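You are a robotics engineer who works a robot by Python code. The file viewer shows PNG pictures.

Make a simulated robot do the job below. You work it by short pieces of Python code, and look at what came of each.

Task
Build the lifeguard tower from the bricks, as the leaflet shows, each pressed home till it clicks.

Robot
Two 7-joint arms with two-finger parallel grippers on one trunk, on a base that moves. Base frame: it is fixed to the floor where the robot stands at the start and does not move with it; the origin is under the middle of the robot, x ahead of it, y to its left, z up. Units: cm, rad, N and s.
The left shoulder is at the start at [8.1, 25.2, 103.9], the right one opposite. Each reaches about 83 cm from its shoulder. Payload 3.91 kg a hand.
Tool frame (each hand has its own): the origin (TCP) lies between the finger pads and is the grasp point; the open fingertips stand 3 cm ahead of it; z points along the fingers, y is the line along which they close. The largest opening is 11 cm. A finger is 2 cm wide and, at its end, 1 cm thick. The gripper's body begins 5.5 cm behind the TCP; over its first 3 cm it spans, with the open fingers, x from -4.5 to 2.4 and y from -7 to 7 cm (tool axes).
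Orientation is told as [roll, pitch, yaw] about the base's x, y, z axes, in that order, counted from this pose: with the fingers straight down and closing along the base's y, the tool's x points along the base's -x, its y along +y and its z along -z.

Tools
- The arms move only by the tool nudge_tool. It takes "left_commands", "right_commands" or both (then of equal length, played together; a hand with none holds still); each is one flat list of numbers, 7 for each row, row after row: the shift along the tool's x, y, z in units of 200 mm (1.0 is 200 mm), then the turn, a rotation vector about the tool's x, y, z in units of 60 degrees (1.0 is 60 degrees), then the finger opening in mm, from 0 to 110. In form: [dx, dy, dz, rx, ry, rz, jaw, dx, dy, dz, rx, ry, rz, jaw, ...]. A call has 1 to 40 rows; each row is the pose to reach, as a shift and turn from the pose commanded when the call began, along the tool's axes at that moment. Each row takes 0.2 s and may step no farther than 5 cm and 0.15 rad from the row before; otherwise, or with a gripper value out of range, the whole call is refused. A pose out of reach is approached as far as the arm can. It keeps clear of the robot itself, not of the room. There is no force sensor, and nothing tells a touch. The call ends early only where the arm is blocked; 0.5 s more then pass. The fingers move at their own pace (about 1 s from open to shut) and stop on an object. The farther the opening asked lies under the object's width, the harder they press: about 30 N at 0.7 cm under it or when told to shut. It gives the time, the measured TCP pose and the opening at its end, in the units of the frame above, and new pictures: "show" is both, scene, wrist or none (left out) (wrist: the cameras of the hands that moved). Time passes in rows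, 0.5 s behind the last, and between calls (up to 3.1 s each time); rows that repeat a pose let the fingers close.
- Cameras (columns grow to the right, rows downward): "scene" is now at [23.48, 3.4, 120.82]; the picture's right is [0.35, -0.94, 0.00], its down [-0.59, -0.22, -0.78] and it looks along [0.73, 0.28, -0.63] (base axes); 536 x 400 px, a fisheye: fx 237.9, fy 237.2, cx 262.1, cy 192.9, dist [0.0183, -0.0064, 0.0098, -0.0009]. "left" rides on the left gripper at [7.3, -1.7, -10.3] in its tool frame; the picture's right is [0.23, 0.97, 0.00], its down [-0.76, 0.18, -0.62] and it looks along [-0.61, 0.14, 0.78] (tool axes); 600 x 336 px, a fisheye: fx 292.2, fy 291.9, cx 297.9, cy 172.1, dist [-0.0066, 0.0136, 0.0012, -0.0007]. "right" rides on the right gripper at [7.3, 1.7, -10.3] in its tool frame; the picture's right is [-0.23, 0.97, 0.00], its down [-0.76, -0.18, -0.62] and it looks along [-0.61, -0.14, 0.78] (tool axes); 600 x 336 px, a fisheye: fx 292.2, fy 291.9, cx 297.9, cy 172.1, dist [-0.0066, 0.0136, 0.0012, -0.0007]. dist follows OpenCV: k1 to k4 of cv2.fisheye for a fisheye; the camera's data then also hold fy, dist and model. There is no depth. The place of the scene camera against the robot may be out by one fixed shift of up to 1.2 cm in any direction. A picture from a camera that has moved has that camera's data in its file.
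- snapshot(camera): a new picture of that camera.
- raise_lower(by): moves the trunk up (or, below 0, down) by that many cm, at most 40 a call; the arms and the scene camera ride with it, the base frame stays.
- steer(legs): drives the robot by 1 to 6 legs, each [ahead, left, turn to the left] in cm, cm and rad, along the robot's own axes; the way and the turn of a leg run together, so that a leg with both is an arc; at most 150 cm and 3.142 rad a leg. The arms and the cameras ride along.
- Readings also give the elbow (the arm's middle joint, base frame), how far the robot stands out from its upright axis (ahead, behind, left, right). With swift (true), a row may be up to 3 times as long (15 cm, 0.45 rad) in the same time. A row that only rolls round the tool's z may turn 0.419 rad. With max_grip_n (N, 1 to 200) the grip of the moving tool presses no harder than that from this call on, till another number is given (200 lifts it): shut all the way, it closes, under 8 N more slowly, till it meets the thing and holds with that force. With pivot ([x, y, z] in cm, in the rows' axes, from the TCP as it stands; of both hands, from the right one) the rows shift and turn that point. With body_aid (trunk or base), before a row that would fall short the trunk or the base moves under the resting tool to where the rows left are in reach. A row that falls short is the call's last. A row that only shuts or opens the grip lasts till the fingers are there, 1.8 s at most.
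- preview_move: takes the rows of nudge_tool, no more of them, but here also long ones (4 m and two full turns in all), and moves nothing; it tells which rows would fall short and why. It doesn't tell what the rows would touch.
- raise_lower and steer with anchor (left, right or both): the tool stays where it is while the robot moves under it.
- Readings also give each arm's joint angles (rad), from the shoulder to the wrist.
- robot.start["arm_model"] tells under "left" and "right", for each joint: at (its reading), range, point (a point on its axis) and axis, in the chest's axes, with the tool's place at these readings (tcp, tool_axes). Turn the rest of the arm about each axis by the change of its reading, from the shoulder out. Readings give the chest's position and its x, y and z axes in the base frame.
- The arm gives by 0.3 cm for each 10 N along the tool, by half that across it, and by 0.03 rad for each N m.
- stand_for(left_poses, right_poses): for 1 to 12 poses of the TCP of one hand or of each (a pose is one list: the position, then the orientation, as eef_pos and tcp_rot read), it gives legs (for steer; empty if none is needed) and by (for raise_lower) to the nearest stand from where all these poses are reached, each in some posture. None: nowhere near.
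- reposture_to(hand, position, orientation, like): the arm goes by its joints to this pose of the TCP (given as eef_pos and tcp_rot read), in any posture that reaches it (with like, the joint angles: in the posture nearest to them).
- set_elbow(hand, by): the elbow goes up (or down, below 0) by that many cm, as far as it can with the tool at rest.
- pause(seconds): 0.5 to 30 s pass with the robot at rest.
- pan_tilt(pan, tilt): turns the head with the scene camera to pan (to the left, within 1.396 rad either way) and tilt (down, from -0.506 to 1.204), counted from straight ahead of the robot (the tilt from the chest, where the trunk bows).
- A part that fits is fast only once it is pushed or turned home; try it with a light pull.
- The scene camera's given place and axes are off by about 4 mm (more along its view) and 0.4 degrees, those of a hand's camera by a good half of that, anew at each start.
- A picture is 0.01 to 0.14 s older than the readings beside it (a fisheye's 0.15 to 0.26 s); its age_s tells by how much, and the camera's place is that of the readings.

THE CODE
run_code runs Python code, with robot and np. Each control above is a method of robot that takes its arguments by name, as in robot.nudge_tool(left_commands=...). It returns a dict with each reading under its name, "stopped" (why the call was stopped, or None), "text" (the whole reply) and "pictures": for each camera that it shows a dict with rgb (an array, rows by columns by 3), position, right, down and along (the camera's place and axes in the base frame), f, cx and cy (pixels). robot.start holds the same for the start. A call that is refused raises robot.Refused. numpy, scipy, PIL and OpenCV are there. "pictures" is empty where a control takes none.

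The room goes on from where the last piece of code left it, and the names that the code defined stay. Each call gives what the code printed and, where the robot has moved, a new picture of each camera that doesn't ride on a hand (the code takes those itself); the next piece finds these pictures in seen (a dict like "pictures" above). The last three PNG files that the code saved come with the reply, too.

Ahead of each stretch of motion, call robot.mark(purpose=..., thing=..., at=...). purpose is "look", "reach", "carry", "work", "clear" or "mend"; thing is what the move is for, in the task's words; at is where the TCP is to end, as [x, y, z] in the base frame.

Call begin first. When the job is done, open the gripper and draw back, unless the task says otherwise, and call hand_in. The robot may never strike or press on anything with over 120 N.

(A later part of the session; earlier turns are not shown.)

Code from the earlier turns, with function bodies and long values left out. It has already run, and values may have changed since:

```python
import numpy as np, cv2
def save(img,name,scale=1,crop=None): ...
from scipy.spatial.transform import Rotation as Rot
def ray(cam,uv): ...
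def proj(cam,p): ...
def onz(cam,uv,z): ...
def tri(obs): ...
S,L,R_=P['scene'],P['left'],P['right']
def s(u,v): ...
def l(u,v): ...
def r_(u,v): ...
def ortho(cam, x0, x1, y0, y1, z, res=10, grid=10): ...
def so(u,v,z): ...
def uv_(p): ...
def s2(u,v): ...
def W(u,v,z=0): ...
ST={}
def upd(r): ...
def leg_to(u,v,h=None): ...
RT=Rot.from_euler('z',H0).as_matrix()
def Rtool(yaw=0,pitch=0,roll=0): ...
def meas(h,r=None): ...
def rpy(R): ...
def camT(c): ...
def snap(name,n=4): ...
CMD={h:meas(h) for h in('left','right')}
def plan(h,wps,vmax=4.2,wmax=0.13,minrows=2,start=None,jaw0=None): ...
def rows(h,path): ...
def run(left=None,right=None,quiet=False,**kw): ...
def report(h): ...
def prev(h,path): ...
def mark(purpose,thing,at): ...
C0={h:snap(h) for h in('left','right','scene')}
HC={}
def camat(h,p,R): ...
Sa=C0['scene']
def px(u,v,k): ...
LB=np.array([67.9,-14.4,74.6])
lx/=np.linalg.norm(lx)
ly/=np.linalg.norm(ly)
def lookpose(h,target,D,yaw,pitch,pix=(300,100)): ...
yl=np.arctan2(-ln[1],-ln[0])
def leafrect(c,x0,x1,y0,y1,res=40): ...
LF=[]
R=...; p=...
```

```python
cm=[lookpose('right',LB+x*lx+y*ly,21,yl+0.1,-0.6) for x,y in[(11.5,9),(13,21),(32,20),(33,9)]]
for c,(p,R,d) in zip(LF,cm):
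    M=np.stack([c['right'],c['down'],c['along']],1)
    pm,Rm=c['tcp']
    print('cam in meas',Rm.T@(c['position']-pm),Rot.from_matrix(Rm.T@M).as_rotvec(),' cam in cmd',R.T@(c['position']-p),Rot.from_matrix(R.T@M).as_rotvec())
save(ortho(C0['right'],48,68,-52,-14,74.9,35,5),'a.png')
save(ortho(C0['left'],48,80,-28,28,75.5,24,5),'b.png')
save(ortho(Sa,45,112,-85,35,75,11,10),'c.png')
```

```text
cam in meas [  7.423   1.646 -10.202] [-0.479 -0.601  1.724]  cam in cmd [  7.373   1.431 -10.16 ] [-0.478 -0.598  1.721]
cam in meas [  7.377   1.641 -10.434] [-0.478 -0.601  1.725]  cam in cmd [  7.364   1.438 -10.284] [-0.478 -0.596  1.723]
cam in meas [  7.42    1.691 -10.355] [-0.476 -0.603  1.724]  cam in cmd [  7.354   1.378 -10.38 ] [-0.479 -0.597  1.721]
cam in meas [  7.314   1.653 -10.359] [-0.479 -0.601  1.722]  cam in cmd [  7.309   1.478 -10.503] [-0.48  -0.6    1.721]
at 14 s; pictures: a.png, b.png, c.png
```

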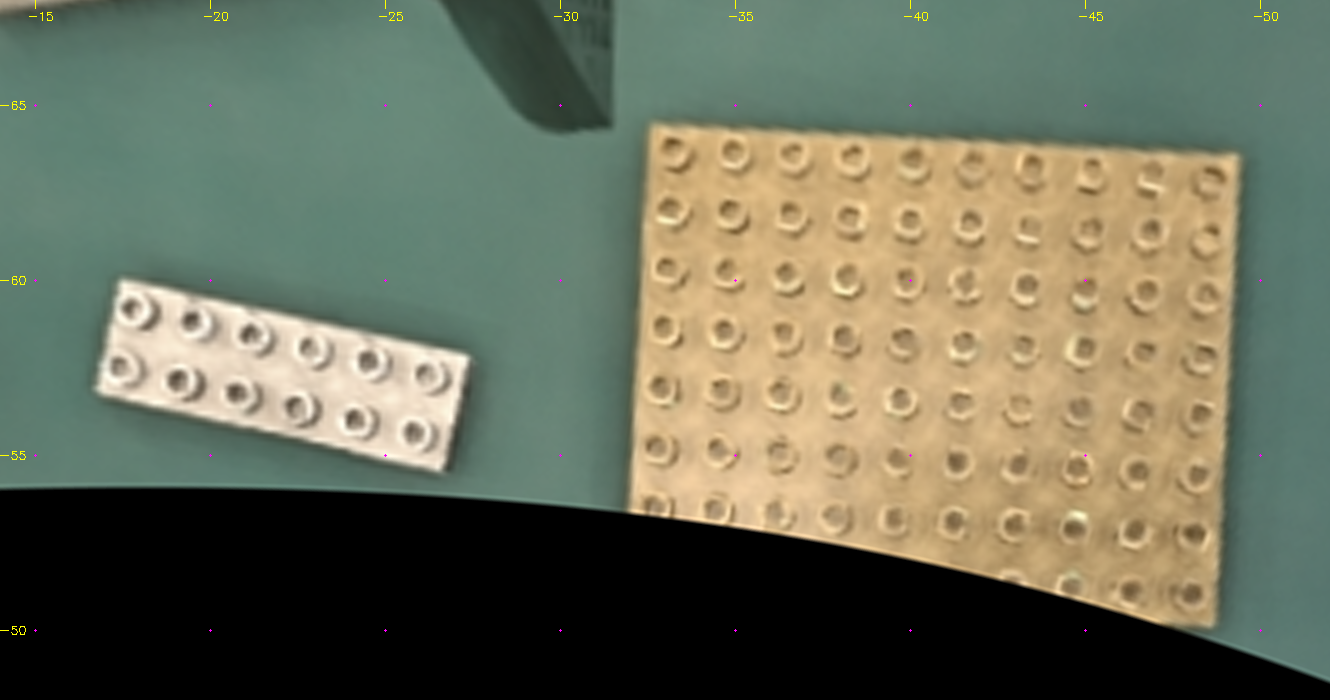

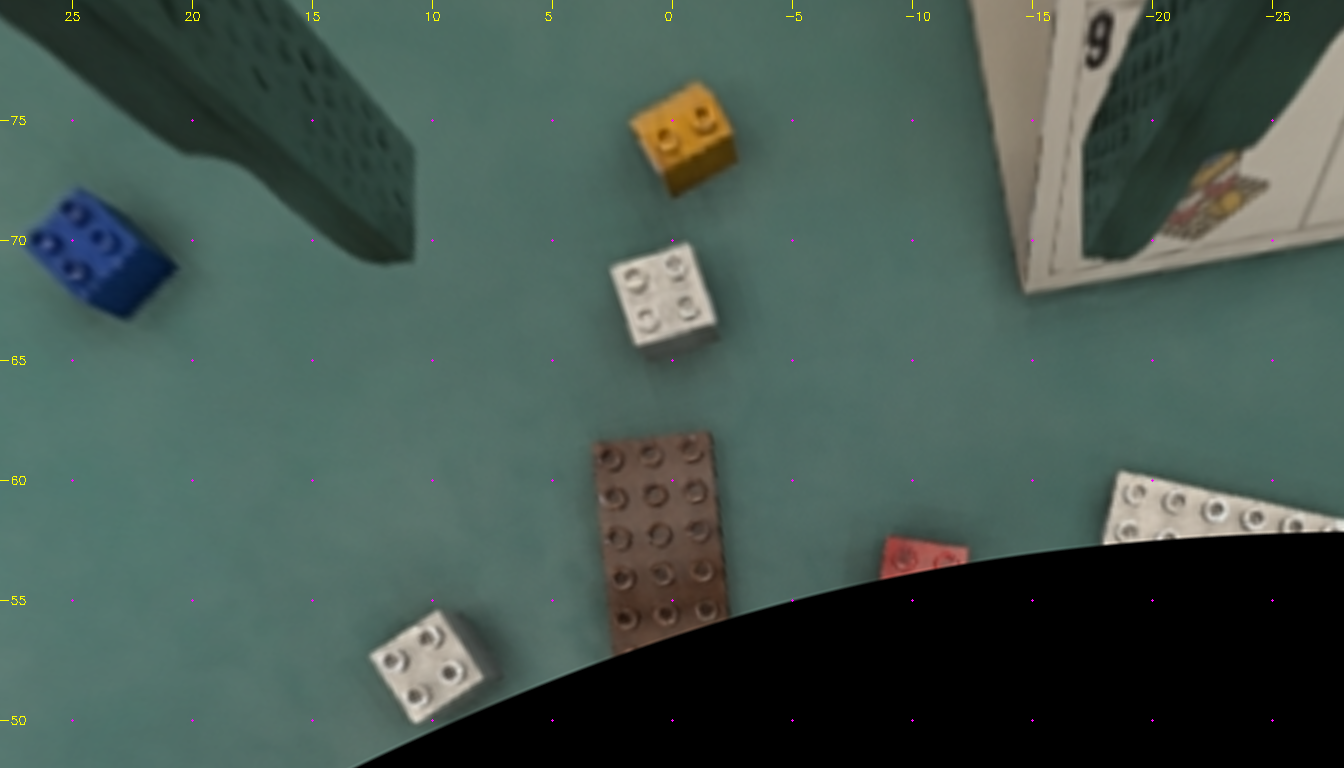

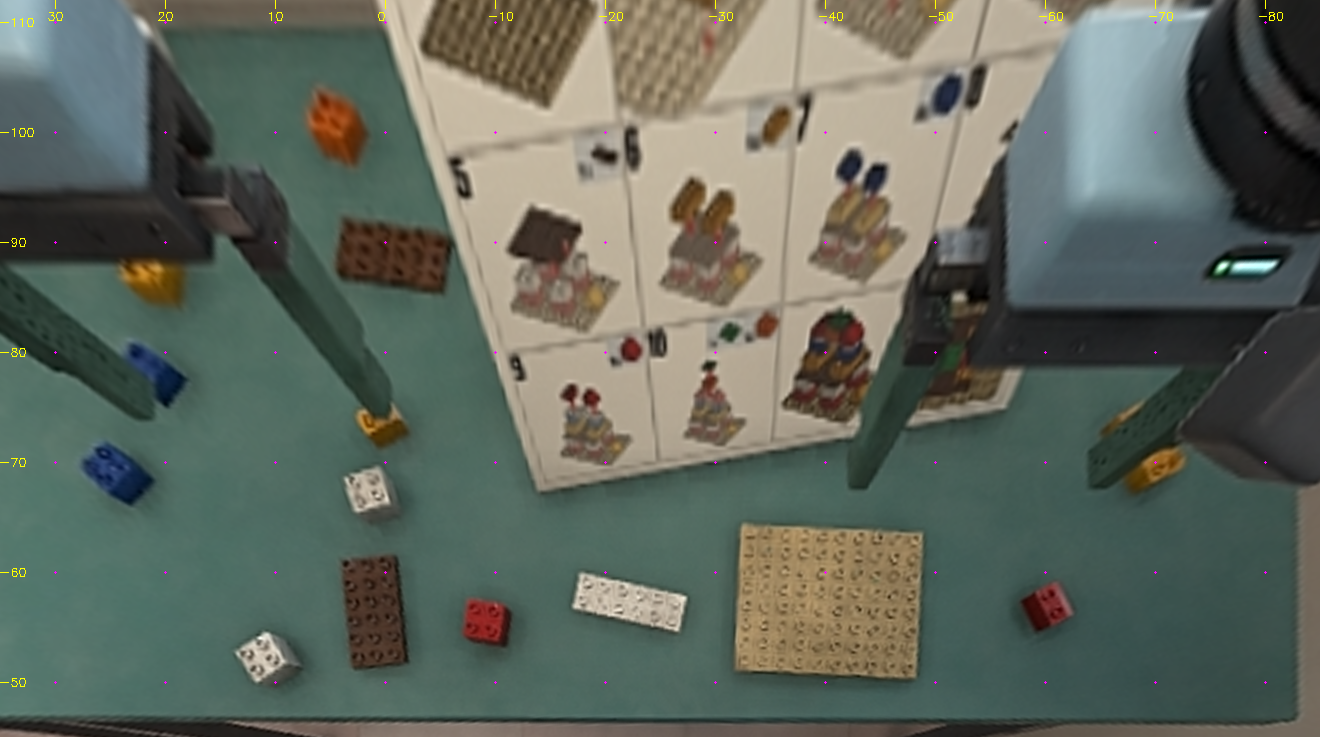

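```python
from scipy.optimize import least_squares
AM=robot.start['arm_model']
def chest(st=None):
    st=ST if st is None else st
    return RT.T@np.array(st['chest position']), RT.T@np.array(st['chest axes']).T
def fk(h,q,ch=None,pts=False):
    m=AM[h]; R=np.eye(3); t=np.zeros(3); P_=[]
    for i in range(7):
        a=np.array(m['axis'][i]); a/=np.linalg.norm(a); p=np.array(m['point'][i])
        P_.append(R@p+t)
        Ri=Rot.from_rotvec(a*(q[i]-m['at'][i])).as_matrix()
        t=t+R@(p-Ri@p); R=R@Ri
    cp,cR=chest() if ch is None else ch
    p=cp+cR@(R@np.array(m['tcp'])+t); Rr=cR@R@np.array(m['tool_axes']).T
    if pts: return p,Rr,cp+np.array(P_)@cR.T
    return p,Rr
for h in('left','right'):
    p,R=fk(h,ST[h+'_joint angles']); pm,Rm=meas(h); print(p-pm,Rot.from_matrix(R@Rm.T).as_rotvec())
def ik(h,p,R,q0=None,ch=None,wq=0.02):
    q0=np.array(ST[h+'_joint angles'] if q0 is None else q0,float); rg=np.array(AM[h]['range'])
    q0=np.clip(q0,rg[:,0]+1e-3,rg[:,1]-1e-3)
    def f(q):
        a,b=fk(h,q,ch); return np.r_[a-p,20*Rot.from_matrix(b@R.T).as_rotvec(),wq*(q-q0)]
    s_=least_squares(f,q0,bounds=(rg[:,0],rg[:,1])); return s_.x,np.linalg.norm(s_.fun[:6])
def chest_at(u,v,dh=0,dz=0):
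    Rz=Rot.from_euler('z',dh).as_matrix()
    return np.array([u,v,0])+Rz@np.array([6.3,0,105+dz]),Rz@np.array([[0.8328,0,-0.5536],[0,1,0],[0.5536,0,0.8328]]).T
D=np.radians
for name,p,yaws in[('yslope',(74.3,-0.6,77.7),(28,208)),('base R',(57,-47.5,78.5),(-93,-3,87,267)),('base L',(54,-35.5,78.5),(-93,-3,87)),('top',(57,-39,90),(-3,87))]:
    for y in yaws:
        q0=np.array(ST['left_joint angles']); q0[6]=np.clip(-2.2+D(y),-3,3)
        q,e=ik('left',np.array(p),Rtool(D(y)),q0); print(name,y,q,round(e,2),fk('left',q,pts=True)[2][3])
```

```text
[-0.044 -0.064  0.098] [-0.002 -0.001  0.002]
[-0.057 -0.184 -0.002] [-0.001  0.001  0.001]
yslope 28 [ 1.821  0.712 -1.283  1.495 -1.826  1.615 -1.916] 0.0 [49.591 17.896 96.109]
yslope 208 [ 1.821  0.712 -1.283  1.494 -1.826  1.615  1.225] 0.0 [49.596 17.89  96.111]
base R -93 [ 2.175 -0.362 -1.803  1.309 -1.571  1.32  -3.002] 2.73 [ 53.967 -16.183 104.087]
base R -3 [ 1.877 -0.386 -1.482  1.157 -1.886  1.641 -1.677] 0.0 [ 52.502 -16.984  96.272]
base R 87 [ 1.877 -0.387 -1.482  1.156 -1.885  1.641 -0.106] 0.0 [ 52.498 -16.994  96.276]
base R 267 [ 1.788 -0.398 -1.382  1.157 -2.019  1.724  3.002] 0.0 [ 51.65  -17.282  94.102]
base L -93 [ 2.063 -0.009 -1.686  1.747 -1.682  1.475 -3.002] 0.0 [ 56.907  -4.937 100.779]
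base L -3 [ 1.784 -0.013 -1.432  1.747 -1.918  1.767 -1.499] 0.0 [54.953 -5.053 92.502]
base L 87 [ 1.784 -0.013 -1.432  1.746 -1.918  1.767  0.072] 0.0 [54.953 -5.061 92.506]
top -3 [ 2.052 -0.136 -1.325  1.543 -1.683  1.826 -1.546] 0.0 [ 56.325  -9.047 101.562]
top 87 [ 2.052 -0.136 -1.325  1.542 -1.683  1.826  0.025] 0.0 [ 56.324  -9.056 101.564]
at 14 s; pictures: none, as the robot has not moved
```

```python
ZT=74.5
# obstacle point clouds (table axes)
FL=np.array([67.9,-14.5,ZT]); FR=np.array([75.4,-57.2,ZT]); TLp=np.array([83.1,-11.6,101.7]); TRp=np.array([90.8,-54.2,101.7])
back=np.array([0.985,0.172,0])*20
def quad(a,b,c,d,n=44,m=32):
    s_=np.linspace(0,1,n)[:,None,None]; t_=np.linspace(0,1,m)[None,:,None]
    return ((1-s_)*((1-t_)*a+t_*d)+s_*((1-t_)*b+t_*c)).reshape(-1,3)
LEAF=np.vstack([quad(FL,FR,TRp,TLp),quad(FL+back,FR+back,TRp,TLp),quad(FL,FL+back,TLp,TLp,20,28),quad(FR,FR+back,TRp,TRp,20,28)])
WALL=np.vstack([quad(np.array([110.5,70,74]),np.array([110.5,-98,74]),np.array([110.5,-98,111]),np.array([110.5,70,111]),120,25),
   quad(np.array([-30,-97,60]),np.array([110,-97,60]),np.array([110,-97,111]),np.array([-30,-97,111]),100,35)])
def segd(P_,a,b):
    t=np.clip((P_-a)@(b-a)/max((b-a)@(b-a),1e-9),0,1); return np.linalg.norm(P_-a-t[:,None]*(b-a),axis=1).min()
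def boxd(Q,lo,hi): return np.linalg.norm(np.maximum(0,np.maximum(np.array(lo)-Q,Q-np.array(hi))),axis=1).min()
def clear(h,p,R,jaw,q=None,ch=None,obs=None):
    out={}
    for nm,P_ in (obs or {'leaf':LEAF,'wall':WALL}).items():
        Q=(P_-p)@R; sg=-1 if h=='left' else 1
        d={'fing':boxd(Q,[-1.2,-jaw/20-2,-5.5],[1.2,jaw/20+2,3]),'body':boxd(Q,[-4.5,-7,-10],[2.6,7,-5.5]),'cam':np.linalg.norm(Q-np.array([8,1.7*sg,-11.3]),axis=1).min()-3,
           'neck':segd(Q,np.array([0,0,-10.]),np.array([0,0,-15.]))-4.5,'wrist':np.linalg.norm(Q-np.array([0,0,-19]),axis=1).min()-7.5}
        if q is not None:
            J=fk(h,q,ch,True)[2]; d['fore']=segd(P_,J[3],J[5])-6; d['upper']=segd(P_,J[1],J[3])-6.5
        k=min(d,key=d.get); out[nm]=(round(float(d[k]),1),k)
    return out
def check(h,path,ch=None,q0=None,verbose=False):
    q=np.array(ST[h+'_joint angles'] if q0 is None else q0); best={}; emax=0
    for i,(p,R,j) in enumerate(path):
        q,e=ik(h,p,R,q,ch); emax=max(emax,e); c=clear(h,p,R,j,q,ch)
        if verbose: print(i,p,q,round(e,2),c)
        for k,v in c.items():
            if k not in best or v[0]<best[k][0]: best[k]=v+(i,)
    print(h,len(path),'rows',best,'ikerr %.2f'%emax,'q',q,'elbow',fk(h,q,ch,True)[2][3]); return q
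pl=plan('left',[((64,3,92),Rtool(D(110)),85),((74.3,-0.4,86),Rtool(D(208)),60)],wmax=0.14)
pr=plan('right',[((58,-57,89),Rtool(0,-0.25),100),((47,-69,88),Rtool(D(-20)),70)],vmax=3)
check('left',pl); check('right',pr); print(prev('left',pl)); print(prev('right',pr))
```

```text
left 28 rows {'leaf': (5.2, 'body', 27), 'wall': (26.9, 'cam', 27)} ikerr 0.00 q [ 1.922  0.714 -1.19   1.521 -1.762  1.785  1.239] elbow [50.252 17.999 99.026]
right 13 rows {'leaf': (5.9, 'fing', 0), 'wall': (4.9, 'upper', 10)} ikerr 0.00 q [ 2.141  1.754 -1.448  2.409 -1.488  1.641 -2.131] elbow [ 21.008 -85.463 104.587]
left hand would fall short: row 24, 25, 26, 27, 28 (row 24: joint 7 at its end (1 is at the shoulder); short by 0.4 cm and 2.391 rad; another posture of the arm reaches the last pose; with body_aid the robot looks for a place from which the rows are in reach)
every row is in reach
at 14 s; pictures: scene
```

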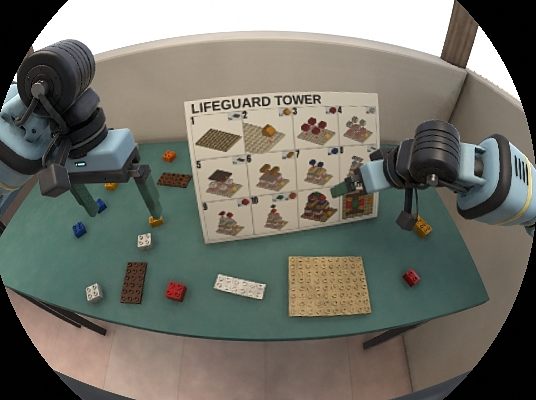

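```python
def rows(h,path):
    p0,Ra=CMD[h]; out=[]; last=np.zeros(3)
    for p,R,j in path:
        rv=Rot.from_matrix(Ra.T@R).as_rotvec(); n=np.linalg.norm(rv)
        if n>1e-6:
            alt=rv*(1-2*np.pi/n)
            if np.linalg.norm(alt-last)<np.linalg.norm(rv-last): rv=alt
        last=rv
        out+=list(Ra.T@(p-p0)/20)+list(rv/(np.pi/3))+[float(np.clip(j,0,110))]
    return [float(x) for x in out]
print(prev('left',pl))
print(np.array(rows('left',pl)).reshape(-1,7)[-8:])
```

```text
every row is in reach
[[-0.41   0.419  0.448 -0.001  0.002 -2.664 72.233]
 [-0.454  0.405  0.472 -0.001  0.002 -2.794 70.244]
 [-0.5    0.389  0.496 -0.001  0.002 -2.924 68.255]
 [-0.549  0.369  0.521 -0.002  0.001 -3.054 66.266]
 [-0.599  0.345  0.545 -0.002  0.001 -3.184 64.276]
 [-0.651  0.317  0.57  -0.002  0.001 -3.314 62.287]
 [-0.693  0.291  0.59  -0.002  0.001 -3.418 60.696]
 [-0.712  0.279  0.599 -0.002  0.001 -3.463 60.   ]]
at 14 s; pictures: scene
```

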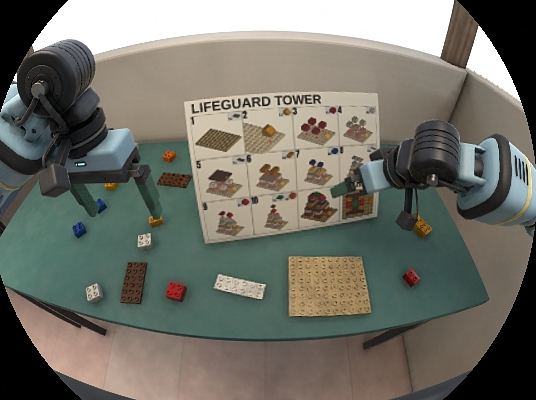

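```python
pr=plan('right',[((60,-56,89),Rtool(0,-0.25),100),((51,-68,87),Rtool(D(-15)),70)],vmax=3)
check('right',pr)
mark('reach','yellow slope brick',(74.3,-0.4,86))
run(left=pl,right=pr)
A1=snap('left'); B1=snap('right'); save(A1['rgb'],'a.png',2); save(B1['rgb'],'b.png',2); print(ST['stands out'],RT.T@np.array(ST['right_elbow']))
```

```text
right 12 rows {'leaf': (5.9, 'fing', 0), 'wall': (5.0, 'upper', 10)} ikerr 0.00 q [ 2.119  1.614 -1.47   2.313 -1.525  1.618 -2.176] elbow [ 25.668 -85.557 104.422]
left t=19.7 pos [74.437 -0.278 86.02 ] rpy [ 0.002 -0.004 -2.651] err [0.137 0.122 0.02 ] [-0.004  0.003  0.002] w 5.95 q [2.117, 0.747, -1.491, 1.518, -1.595, 1.625, 1.255]
right t=19.7 pos [ 51.128 -67.922  86.9  ] rpy [ 0.     0.002 -0.258] err [ 0.128  0.078 -0.1  ] [0.001 0.002 0.003] w 7.03 q [2.063, 1.613, -1.419, 2.307, -1.525, 1.614, -2.183]
[66.8, 31.5, 52.6, 65.4] [ 25.535 -85.567 104.51 ]
at 20 s; pictures: scene, a.png, b.png
```

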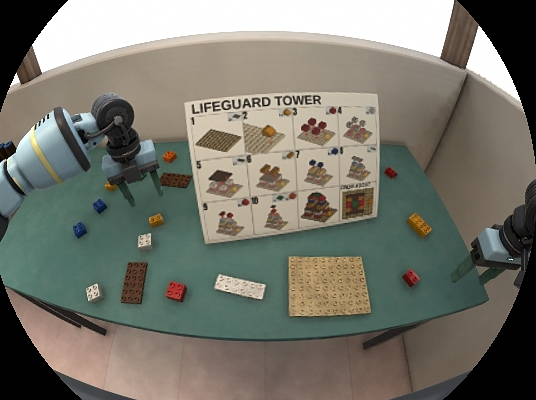

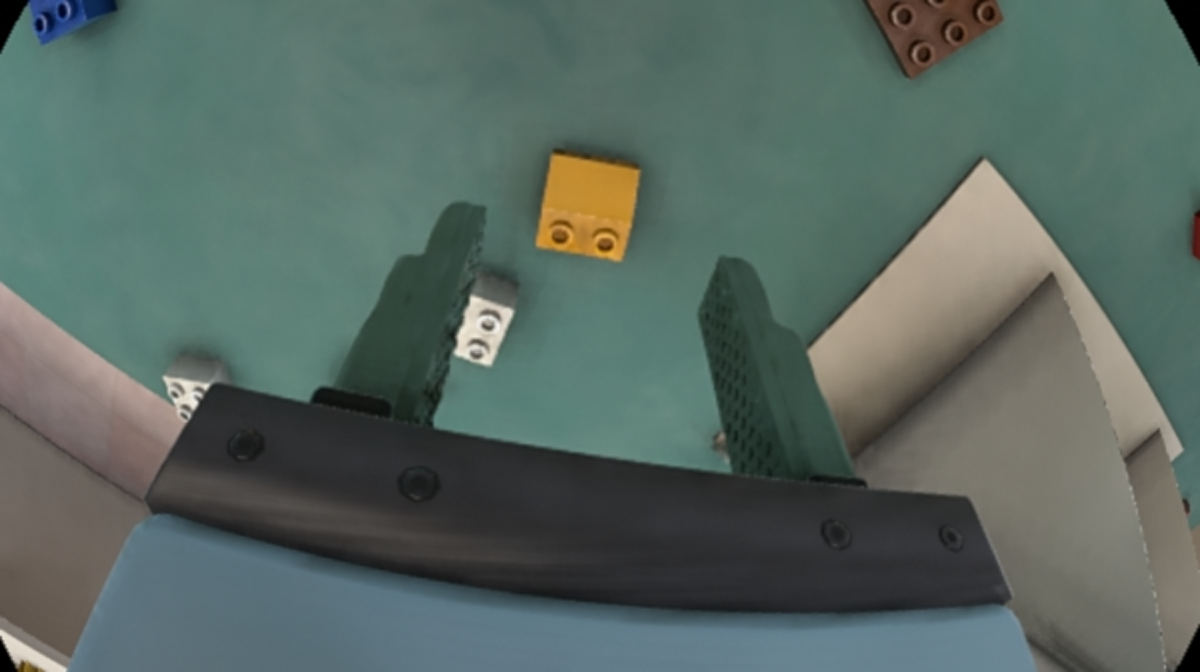

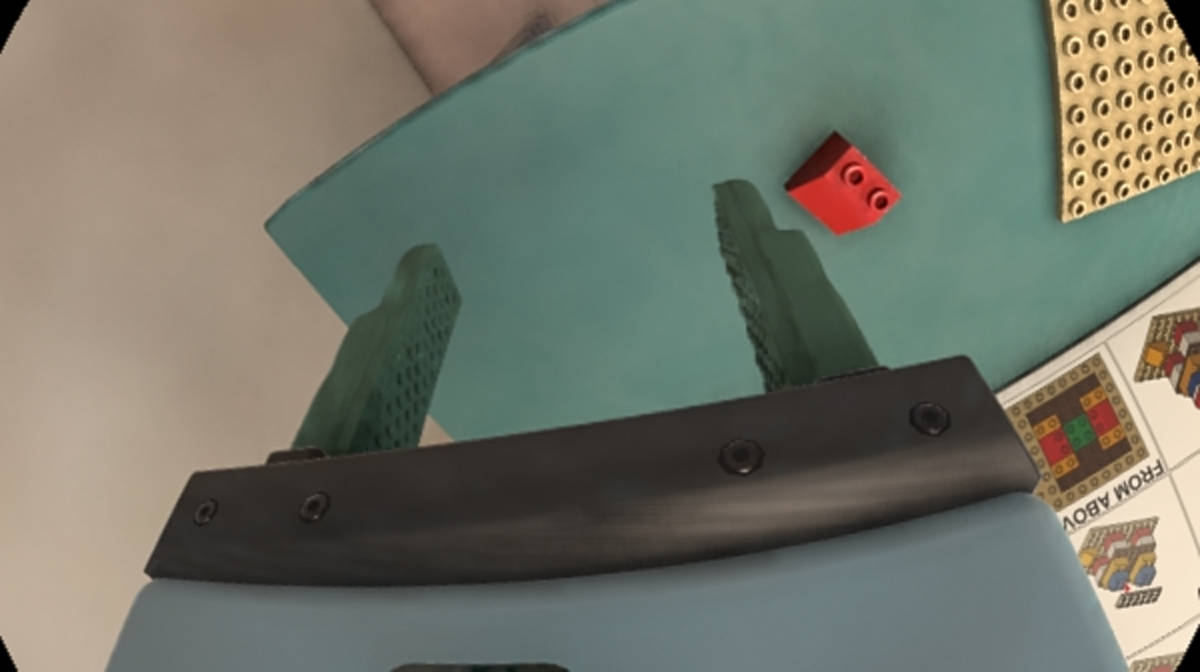

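```python
save(A1['rgb'],'a.png',12,(258,65,335,140)); save(B1['rgb'],'b.png',12,(385,55,460,125)); save(B1['rgb'],'c.png',9,(510,0,600,120))
print(onz(A1,px(1197,235,2),ZT+1),onz(A1,px(1187,507,2),ZT+1), onz(A1,px(985,158,2),ZT), onz(A1,px(1182,453,2),ZT))
```

```text
[ 97.283 -27.668  75.5  ] [ 94.451 -73.902  75.5  ] [ 86.478 -12.906  74.5  ] [ 94.416 -59.009  74.5  ]
at 20 s; pictures: a.png, b.png, c.png
```

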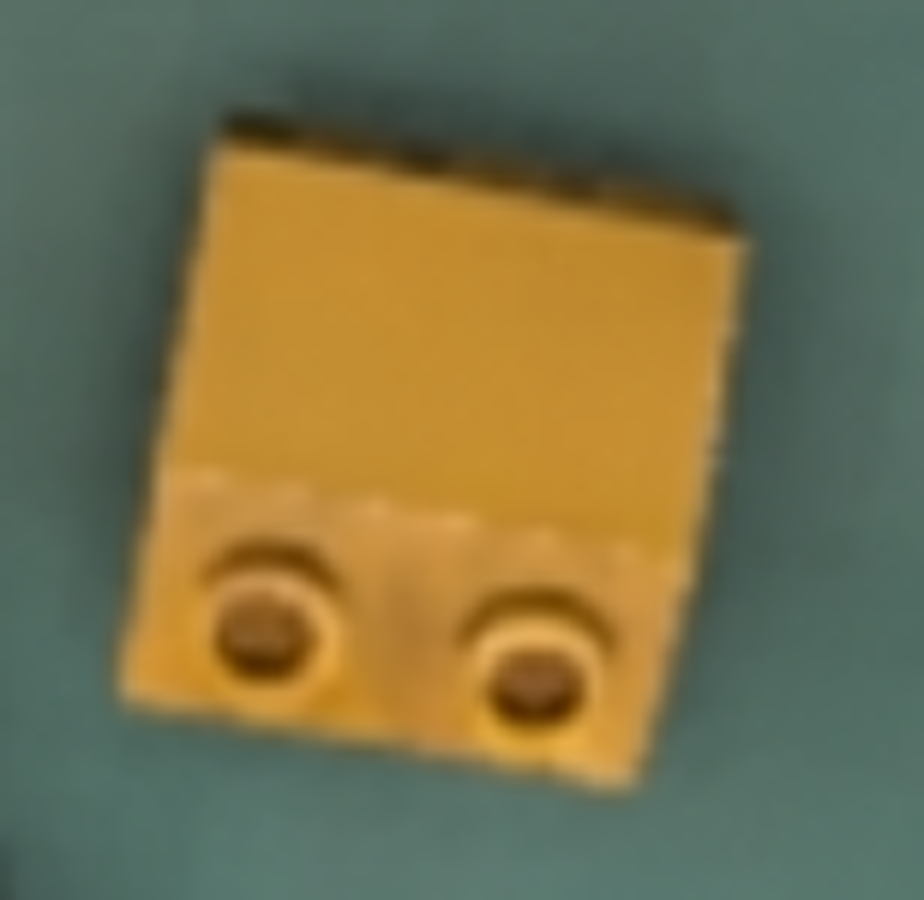

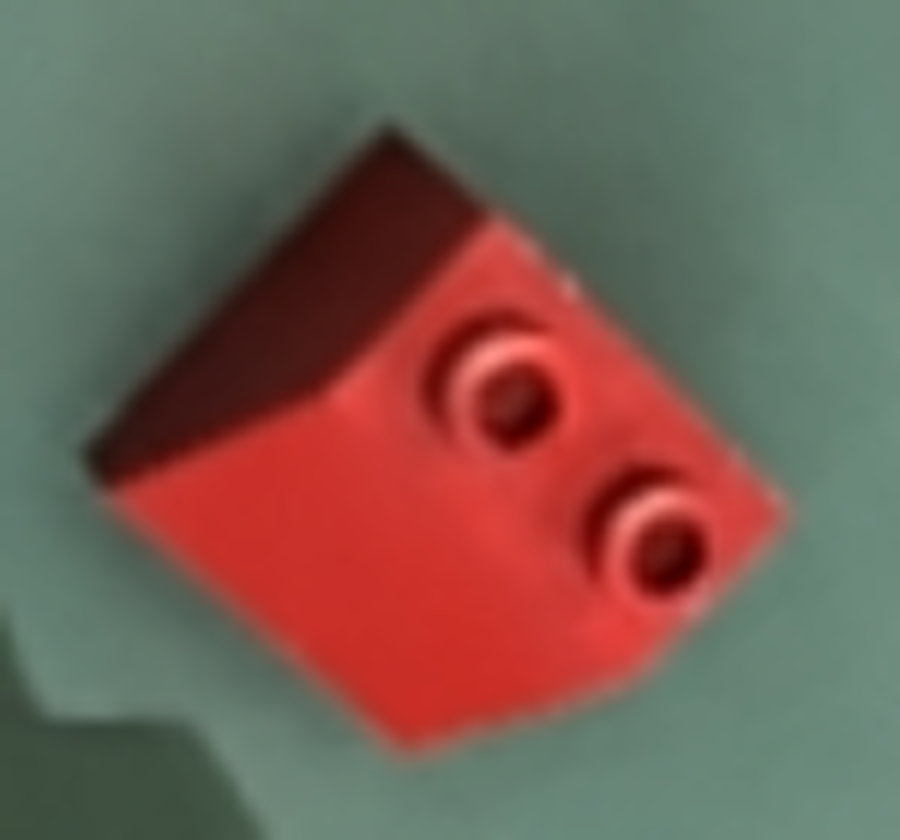

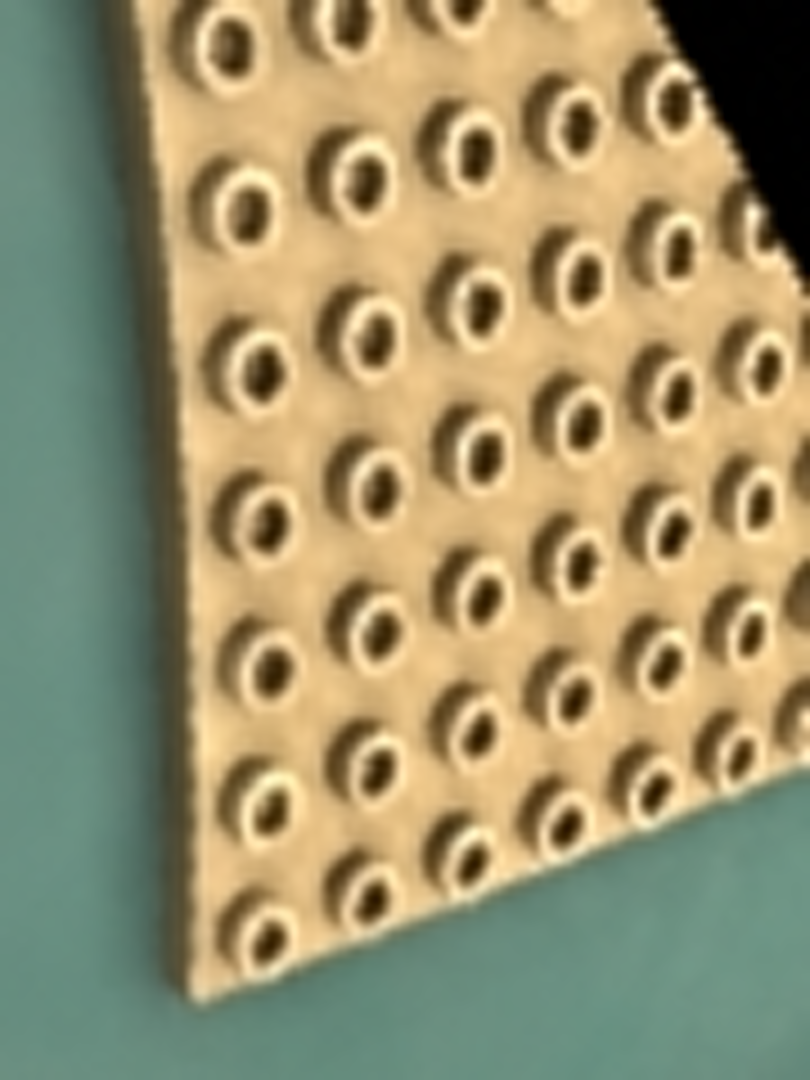

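```python
def cp(c,u,v,k,x0=0,y0=0): return (c,((u+.5)/k-.5+x0,(v+.5)/k-.5+y0))
Cr,Cl=C0['right'],C0['left']
print('plate far right corner',tri([cp(B1,195,1003,9,510,0),cp(Cr,511,213,2),cp(Sa,906,640,2.5)]))
print('slope stud',tri([cp(B1,508,395,12,385,55),cp(Cr,305,160,2)]))
print('slope stud',tri([cp(B1,658,545,12,385,55),cp(Cr,322,178,2)]))
print('yslope stud',tri([cp(A1,267,636,12,258,65),cp(Cl,639,304,2)]))
print('yslope stud',tri([cp(A1,537,686,12,258,65),cp(Cl,613,309,2)]))
print('table corner',tri([cp(B1,264,225,2),cp(Cr,56,149,2),cp(Sa,1224,747,2.5)]))
for z in (75,76,77,78):
    print(z,np.linalg.norm(onz(B1,cp(B1,508,395,12,385,55)[1],z)-onz(B1,cp(B1,658,545,12,385,55)[1],z)),np.linalg.norm(onz(A1,cp(A1,267,636,12,258,65)[1],z)-onz(A1,cp(A1,537,686,12,258,65)[1],z)))
```

```text
plate far right corner (array([ 62.868, -48.658,  76.421]), [array([-0.8, -1.2]), array([ 2.4, -0.7]), array([ 1.3, -0.8])])
slope stud (array([ 55.374, -59.488,  78.082]), [array([-0. ,  0.1]), array([ 0., -0.])])
slope stud (array([ 56.745, -58.82 ,  78.215]), [array([-0. ,  0.3]), array([ 0. , -0.2])])
yslope stud (array([72.154, -0.492, 78.65 ]), [array([-1.3, -0.4]), array([-0.8,  0.2])])
yslope stud (array([72.912, -1.918, 78.602]), [array([-0.9, -0.3]), array([-0.5,  0.1])])
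table corner (array([ 46.54 , -82.935,  75.206]), [array([1.4, 0.1]), array([ 1.3, -0.2]), array([1.3, 0.1])])
75 1.8572564743910993 1.902542724469777
76 1.7738592371036788 1.8135140522905657
77 1.6904619998162422 1.7244853801113598
78 1.6070647625288057 1.63545670793214
at 20 s; pictures: none, as the robot has not moved
```

```python
from scipy.ndimage import map_coordinates
ZT=76.0
DIM=dict(P=1.6,gap=0.02,hb=1.92,hp=0.64,hbase=0.64,hs=0.42,ro=0.47,ri=0.31,lip=0.4)
KIND={'b22':(2,2,'hb'),'b24':(2,4,'hb'),'slope':(2,2,'hb'),'p22':(2,2,'hp'),'p26':(6,2,'hp'),'p36':(6,3,'hp'),'base':(10,8,'hbase')}
def poly(kind,d):
    nx,ny,hk=KIND[kind]; a=nx*d['P']/2-d['gap']/2; b=ny*d['P']/2-d['gap']/2; h=d[hk]
    prof=[(-a,0),(a,0),(a,d['lip']),(0,h),(-a,h)] if kind=='slope' else [(-a,0),(a,0),(a,h),(-a,h)]
    studs=[((i-(nx-1)/2)*d['P'],(j-(ny-1)/2)*d['P']) for i in range(nx) for j in range(ny) if not(kind=='slope' and i==1)]
    return np.array(prof,float),b,h,np.array(studs)
def model(kind,d):
    """points, tangents, two face normals, type(0 upper edge,1 bottom edge,2 vertical,3 inner ring,4 outer ring)"""
    prof,b,h,studs=poly(kind,d); n=len(prof); E=[]; nx,ny,_=KIND[kind]
    N=[]
    for i in range(n):
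        e=prof[(i+1)%n]-prof[i]; N.append(np.array([e[1],0,-e[0]])/np.hypot(*e))
    def add(p,q,n1,n2,ty,m):
        t=(np.arange(m)+1.0)/(m+1); p=np.array(p);q=np.array(q)
        E.append(np.c_[p+t[:,None]*(q-p),np.tile(np.r_[(q-p)/np.linalg.norm(q-p),n1,n2,ty],(m,1))])
    for i in range(n):
        x,z=prof[i]; x2,z2=prof[(i+1)%n]
        if not(kind=='slope' and i==3): add((x,-b,z),(x,b,z),N[i-1],N[i],1 if z==0 else 0,7*ny)
        vert=abs(x-x2)<1e-9
        m=(6 if (KIND[kind][2]=='hb' and not(kind=='slope' and i==1)) else 1) if vert else (7*nx if abs(x-x2)>1.5*d['P'] else 7)
        for sg in(-1,1): add((x,sg*b,z),(x2,sg*b,z2),N[i],(0,sg,0),2 if vert else(1 if z==0 and z2==0 else 0),m)
    m=12; an=np.arange(m)*2*np.pi/m; c,s_=np.cos(an),np.sin(an); o=np.zeros(m)
    for r,ty in((d['ri'],3),(d['ro'],4)):
        for x,y in studs: E.append(np.c_[x+r*c,y+r*s_,o+h+d['hs'],-s_,c,o,o,o,o+1,c,s_,o,o+ty])
    return np.vstack(E)
def planes(kind,d,grow=0.0):
    prof,b,h,_=poly(kind,d); n=len(prof); A=[];B=[]
    for i in range(n):
        e=prof[(i+1)%n]-prof[i]; nn=np.array([e[1],0,-e[0]])/np.hypot(*e); A.append(nn); B.append(nn[0]*prof[i][0]+nn[2]*prof[i][1])
    A+=[(0,1,0),(0,-1,0)]; B+=[b,b]
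    return np.array(A,float),np.array(B)+grow
def boxpl(lo,hi): return np.vstack([np.eye(3),-np.eye(3)]),np.r_[hi,-np.array(lo,float)]
def hits(o,X,A,B,p,R):
    o=(o-p)@R; Dv=(X-p)@R-o; den=Dv@A.T; num=B-A@o
    with np.errstate(divide='ignore',invalid='ignore'): t=num/den
    t0=np.where(den<0,t,-np.inf).max(1); t1=np.where(den>0,t,np.inf).min(1)
    return (np.maximum(t0,0)<np.minimum(t1,0.995))
def handocc(c):
    if 'tcp' not in c: return []
    p,R=tcp_of(c); w=c['width']/2; out=[(*boxpl([-4.6,-7.6,-14],[2.55,7.6,-5.4]),p,R)]
    for sg in(-1,1):
        for lo,hi,z0,z1 in((w-.1,w+1.15,0,3.1),(w-.1,w+2.1,-6,0.9)):
            out.append((*boxpl([-1.2,min(sg*lo,sg*hi),z0],[1.2,max(sg*lo,sg*hi),z1]),p,R))
    return out
NOM={}
for h,sg in(('left',-1),('right',1)): NOM[h]=(np.array([7.35,1.63*sg,-10.32]),HC[h][1].copy())
def camM(c): 
    M=np.stack([c['right'],c['down'],c['along']],1); u,_,vt=np.linalg.svd(M); return u@vt
def tcp_of(c):
    t,M=NOM[c['name']]; u,_,vt=np.linalg.svd(M); R=camM(c)@(u@vt).T
    return c['position']-R@t,R
CAL={k:np.zeros(6) for k in('left','right','scene')}
def corr(c,e):
    M=camM(c); c2=dict(c); c2['position']=c['position']+M@e[:3]; M=M@Rot.from_rotvec(e[3:]).as_matrix()
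    c2['right'],c2['down'],c2['along']=M.T; return c2
def cal(c): return corr(c,CAL[c['name']])
def Rz(a): return Rot.from_euler('z',a).as_matrix()
def prep(c):
    if 'f32' not in c: c['f32']=cv2.GaussianBlur(c['rgb'].astype(np.float32),(0,0),0.6)
    return c['f32']
def measure(c,cc,kind,p,R,win,occ=(),types=(0,1,2,3,4),d=None,thr=4):
    d=d or DIM; Mo=model(kind,d); X=p+Mo[:,:3]@R.T; vw=cc['position']-X; dist=np.linalg.norm(vw,axis=1); vw/=dist[:,None]
    f1=(Mo[:,6:9]@R.T*vw).sum(1); f2=(Mo[:,9:12]@R.T*vw).sum(1); ty=Mo[:,12]
    ok=(np.maximum(f1,f2)>0.02)&np.isin(ty,types)
    # bottom edges only under faces seen broadly enough
    ok&=~((ty==1)&(np.maximum(f1,f2)*(X[:,2]*0+d[KIND[kind][2]])/dist*c['f']<3.5))
    if kind=='slope': ok&=~((ty==1)&(Mo[:,0]>1.5))
    ok&=~((ty==4)&(f2<0.1))
    for A,B,po,Ro in list(handocc(c))+list(occ): ok&=~hits(cc['position'],X,A,B,po,Ro)
    _,_,h,studs=poly(kind,d)
    if len(studs)<=18:
        for sx,sy in studs:
            r=d['ro']*0.95; ok&=~((ty<3)&hits(cc['position'],X,*boxpl([sx-r,sy-r,h],[sx+r,sy+r,h+d['hs']+.05]),p,R))
    uv=proj(cc,X); tg=proj(cc,X+0.01*Mo[:,3:6]@R.T)-uv; tg/=np.linalg.norm(tg,axis=1,keepdims=True)+1e-12; nr=np.c_[-tg[:,1],tg[:,0]]
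    Hh,Ww=c['rgb'].shape[:2]; rad=np.hypot(uv[:,0]-c['cx'],uv[:,1]-c['cy'])
    ok&=(uv[:,0]>3)&(uv[:,0]<Ww-4)&(uv[:,1]>3)&(uv[:,1]<Hh-4)&(rad<(325 if 'tcp' in c else 255))
    idx=np.where(ok)[0]
    if len(idx)==0: return idx,np.zeros((0,2)),np.zeros((0,2)),np.zeros(0)
    uv,nr=uv[idx],nr[idx]; ss=np.arange(-win-1,win+1.01,.25)
    Q=(uv[:,None,:]+ss[None,:,None]*nr[:,None,:]).astype(np.float32)
    prof=cv2.remap(prep(c),Q[...,0],Q[...,1],cv2.INTER_CUBIC)
    dg=prof[:,4:]-prof[:,:-4]; g=np.linalg.norm(dg,axis=2); so_=ss[2:-2]
    # rings: bright top between darker hole and darker wall
    out=((proj(cc,X[idx]+0.01*Mo[idx,9:12]@R.T)-uv)*nr).sum(1); sgn=np.sign(out)*np.where(ty[idx]==3,1,-1)
    gl=dg.sum(2)/1.73*sgn[:,None]; g=np.where((ty[idx]>=3)[:,None],np.maximum(gl,0),g)
    pk=(g[:,1:-1]>=g[:,:-2])&(g[:,1:-1]>g[:,2:])
    sc=np.where(pk,np.minimum(g[:,1:-1],40)*np.exp(-.5*(so_[1:-1]/(0.6*win))**2),0); k=sc.argmax(1)+1; ar=np.arange(len(k))
    g0,gm,gp=g[ar,k],g[ar,k-1],g[ar,k+1]; off=so_[k]+.25*.5*(gm-gp)/np.minimum(gm-2*g0+gp,-1e-6)
    good=(sc.max(1)>0)&(g0>thr)
    w=np.clip(g0/25,0,1)*np.where(ty[idx]>=3,0.6,1)
    return idx[good],(uv+off[:,None]*nr)[good],nr[good],w[good]
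def overlay(c,items,name,k=6,margin=14,cc=None,ret=False,box=None):
    cc=cc or cal(c); pts=[]
    for kind,p,R in items:
        Mo=model(kind,DIM); X=p+Mo[:,:3]@R.T; vw=cc['position']-X
        ok=np.maximum((Mo[:,6:9]@R.T*vw).sum(1),(Mo[:,9:12]@R.T*vw).sum(1))>0
        for k2,p2,R2 in items:
            if p2 is not p: ok&=~hits(cc['position'],X,*planes(k2,DIM,-0.03),p2,R2)
        pts.append(proj(cc,X[ok&(Mo[:,12]!=4)]))
    pts=np.vstack(pts); Hh,Ww=c['rgb'].shape[:2]
    x0,y0=np.maximum(pts.min(0)-margin,0).astype(int); x1,y1=np.minimum(pts.max(0)+margin,[Ww,Hh]).astype(int)
    if box is not None: x0,y0,x1,y1=box
    k=min(k,1300/max(x1-x0,1),1000/max(y1-y0,1))
    im=cv2.resize(c['rgb'][y0:y1,x0:x1],None,fx=k,fy=k,interpolation=cv2.INTER_CUBIC)
    for u,v in pts: cv2.circle(im,(int(((u-x0+.5)*k-.5)*16),int(((v-y0+.5)*k-.5)*16)),20,(0,255,255),-1,cv2.LINE_AA,4)
    if ret: return im
    save(im,name)
def fitflat(cs,kind,u,v,yaw,z=None,wins=(5,3,2,1.5),occ=(),freez=False,types=(0,1,2,3,4),quiet=False):
    x=np.array([u,v,yaw,ZT if z is None else z],float); Mo=model(kind,DIM); cs=cs if isinstance(cs,list) else [cs]; ccs=[cal(c) for c in cs]
    for win in wins:
        ms=[measure(c,cc,kind,x[[0,1,3]],Rz(x[2]),win,occ,types if win<2.5 else tuple(t for t in types if t<3)) for c,cc in zip(cs,ccs)]
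        def f(y):
            X=np.array([y[0],y[1],y[3] if freez else x[3]])+Mo[:,:3]@Rz(y[2]).T
            return np.concatenate([((proj(cc,X[i])-t)*n).sum(1)*w for cc,(i,t,n,w) in zip(ccs,ms)])
        s_=least_squares(f,x if freez else x[:3],loss='cauchy',f_scale=max(.3,win/5)); x[:len(s_.x)]=s_.x
    if not quiet: print(kind,'u %.3f v %.3f yaw %.2f z %.3f'%(x[0],x[1],np.degrees(x[2]),x[3]),'n',len(s_.fun),'med %.2f'%np.median(abs(s_.fun)))
    return x
def it(kind,x): return (kind,np.array([x[0],x[1],x[3]]),Rz(x[2]))
def guess(c,kind,u,v,k=2):
    p=onz(cal(c),px(u,v,k),ZT+DIM[KIND[kind][2]]); return p[0],p[1]
x=fitflat(A1,'slope',73.3,-0.7,D(28)); overlay(A1,[it('slope',x)],'a.png',10)
x=fitflat(B1,'slope',56.4,-60,D(-64)); overlay(B1,[it('slope',x)],'b.png',10)
x=fitflat(Cr,'base',56.4,-40.9,D(-93),wins=(6,4,3,2,1.5)); overlay(Cr,[it('base',x)],'c.png',7)
```

```text
slope u 73.105 v -0.989 yaw 29.46 z 76.000 n 92 med 0.22
slope u 56.402 v -59.873 yaw -62.54 z 76.000 n 96 med 0.20
base u 56.882 v -40.622 yaw -92.96 z 76.000 n 1300 med 0.19
at 20 s; pictures: a.png, b.png, c.png
```

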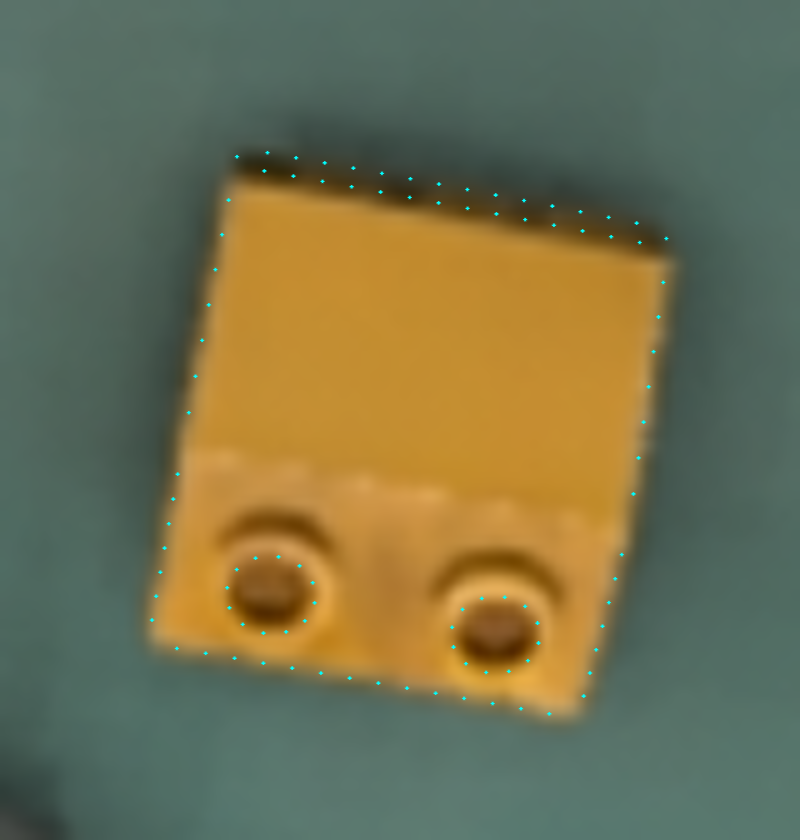

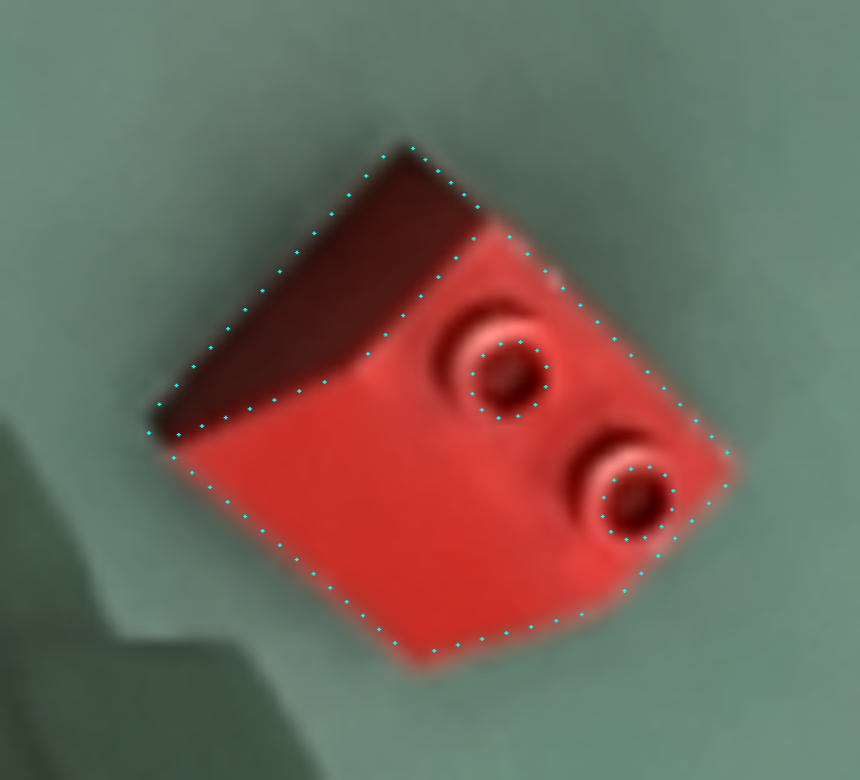

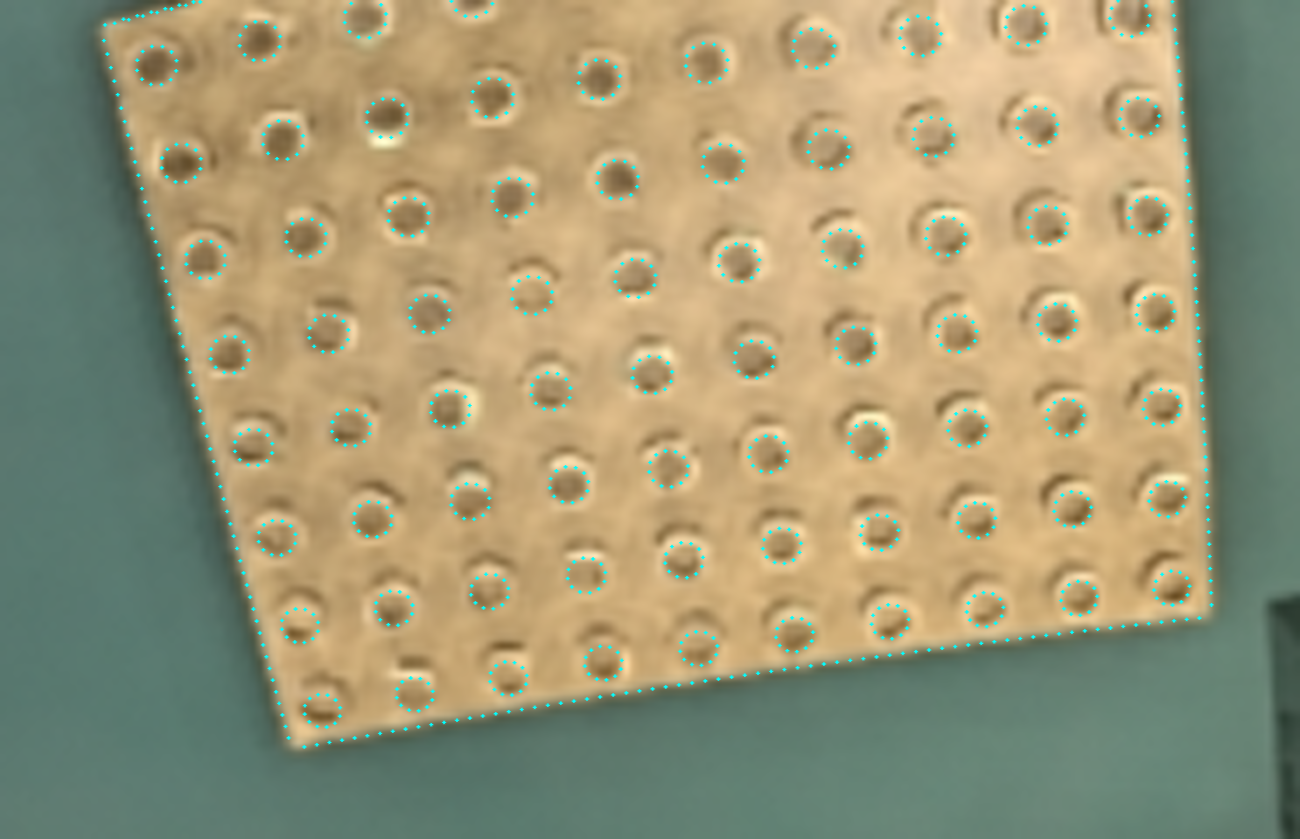

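```python
def mk(c,name,w=11.0):
    c=camT(c); c['name']=name
    if name!='scene': c['tcp']=None; c['width']=w
    return c
Lt=mk(L,'left'); Rt=mk(R_,'right')
Sb=snap('scene',8)
save(ortho(Sb,45,112,-85,35,77.5,11,10),'c.png')
OBJ={}
def search(c,kind,u,v,yaws,rng=0.6):
    cc=cal(c); best=None; Mo=model(kind,DIM); im=prep(c)
    gx=cv2.Sobel(cv2.GaussianBlur(im,(0,0),0.7),cv2.CV_32F,1,0)/8; gy=cv2.Sobel(cv2.GaussianBlur(im,(0,0),0.7),cv2.CV_32F,0,1)/8
    for yaw in yaws:
        R=Rz(yaw); X=np.array([u,v,ZT])+Mo[:,:3]@R.T; vw=cc['position']-X
        ok=(np.maximum((Mo[:,6:9]@R.T*vw).sum(1),(Mo[:,9:12]@R.T*vw).sum(1))>0)&(Mo[:,12]<3)
        X=X[ok]; uv=proj(cc,X); tg=proj(cc,X+0.01*Mo[ok,3:6]@R.T)-uv; tg/=np.linalg.norm(tg,axis=1,keepdims=True)+1e-12
        g=np.arange(-rng,rng+.01,.1); dd=np.stack(np.meshgrid(g,g,[0.],indexing='ij'),-1).reshape(-1,3)
        Q=proj(cc,X[None]+dd[:,None]).astype(np.float32)
        a=cv2.remap(gx,Q[...,0],Q[...,1],cv2.INTER_LINEAR)*(-tg[None,:,1,None])+cv2.remap(gy,Q[...,0],Q[...,1],cv2.INTER_LINEAR)*tg[None,:,0,None]
        sc=np.minimum(np.linalg.norm(a,axis=2),25).mean(1); k=sc.argmax()
        if best is None or sc[k]>best[0]: best=(sc[k],u+dd[k,0],v+dd[k,1],yaw)
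    return best[1:]
def find(c,kind,u,v,yaw=None,span=45,rng=0.8,**kw):
    yaws=D(np.arange(-span,span+.1,3))+(0 if yaw is None else D(yaw))
    return fitflat(c,kind,*search(c,kind,u,v,yaws,rng),wins=(2.4,2,1.5),**kw)
lst=[('ys','slope',A1,73.1,-1,29,6),('rs1','slope',B1,56.4,-59.9,-62,6),('base','base',Cr,56.9,-40.6,-93,0),('wp','p26',Cr,56.9,-22.4,78,9),('r1','b22',Lt,55.2,-10.2,0,45),
('w1','b22',Cl,52.5,9.2,0,45),('w2','b22',Cl,66.2,0,0,45),('br1','p36',Lt,55.7,0,4,9),('bl1','b22',Cl,68.4,22.3,0,45),('br2','p36',Sb,87,-1.3,85,12),
('bl2','b22',Sb,76.5,19.5,0,45),('y4b','b24',Sb,70.5,-68,-45,45),('rs2','slope',LF[2],91,-66.5,-60,45),('y4','b24',LF[1],87.3,19,-45,60),('gr','p22',LF[1],89.5,10.5,0,45),
('r2','b22',LF[1],98,17,0,45),('w3','b22',LF[1],97.6,26,0,45),('w4','b22',LF[1],104.3,20,0,45),('or','b22',Sb,98.5,3,0,45)]
ims=[]
for n,kind,c,u,v,yaw,sp in lst:
    print(n,end=' '); x=find(c,kind,u,v,yaw,sp,rng=1.5); OBJ[n]=(kind,x)
    ims.append(cv2.resize(overlay(c,[it(kind,x)],None,10,8,ret=True),(260,240),interpolation=cv2.INTER_AREA))
ims+=[ims[0]*0]
save(np.vstack([np.hstack(ims[i:i+5]) for i in range(0,20,5)]),'a.png')
```

```text
ys slope u 73.107 v -0.990 yaw 29.36 z 76.000 n 92 med 0.23
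rs1 slope u 56.400 v -59.875 yaw -62.67 z 76.000 n 96 med 0.21
base base u 56.881 v -40.622 yaw -92.95 z 76.000 n 1300 med 0.19
wp p26 u 56.877 v -23.017 yaw 77.40 z 76.000 n 306 med 0.15
r1 b22 u 55.547 v -10.340 yaw -8.47 z 76.000 n 154 med 0.16
w1 b22 u 52.286 v 8.912 yaw 33.76 z 76.000 n 148 med 0.14
w2 b22 u 66.635 v -0.184 yaw 18.24 z 76.000 n 147 med 0.13
br1 p36 u 56.785 v 0.008 yaw 5.85 z 76.000 n 428 med 0.15
bl1 b22 u 68.615 v 22.276 yaw -43.68 z 76.000 n 142 med 0.18
br2 p36 u 86.528 v -1.838 yaw 81.13 z 76.000 n 336 med 0.23
bl2 b22 u 76.063 v 19.075 yaw -33.83 z 76.000 n 131 med 0.24
y4b b24 u 69.794 v -66.826 yaw -62.01 z 76.000 n 231 med 0.15
rs2 slope u 90.801 v -67.782 yaw -58.61 z 76.000 n 95 med 0.22
y4 b24 u 86.893 v 18.208 yaw -95.97 z 76.000 n 211 med 0.17
gr p22 u 89.347 v 9.921 yaw -21.58 z 76.000 n 99 med 0.19
r2 b22 u 98.117 v 15.983 yaw -15.38 z 76.000 n 121 med 0.28
w3 b22 u 97.858 v 25.252 yaw 21.04 z 76.000 n 139 med 0.23
w4 b22 u 104.282 v 18.792 yaw -8.21 z 76.000 n 132 med 0.28
or b22 u 97.367 v 2.827 yaw -25.22 z 76.000 n 137 med 0.22
at 20 s; pictures: c.png, a.png
```

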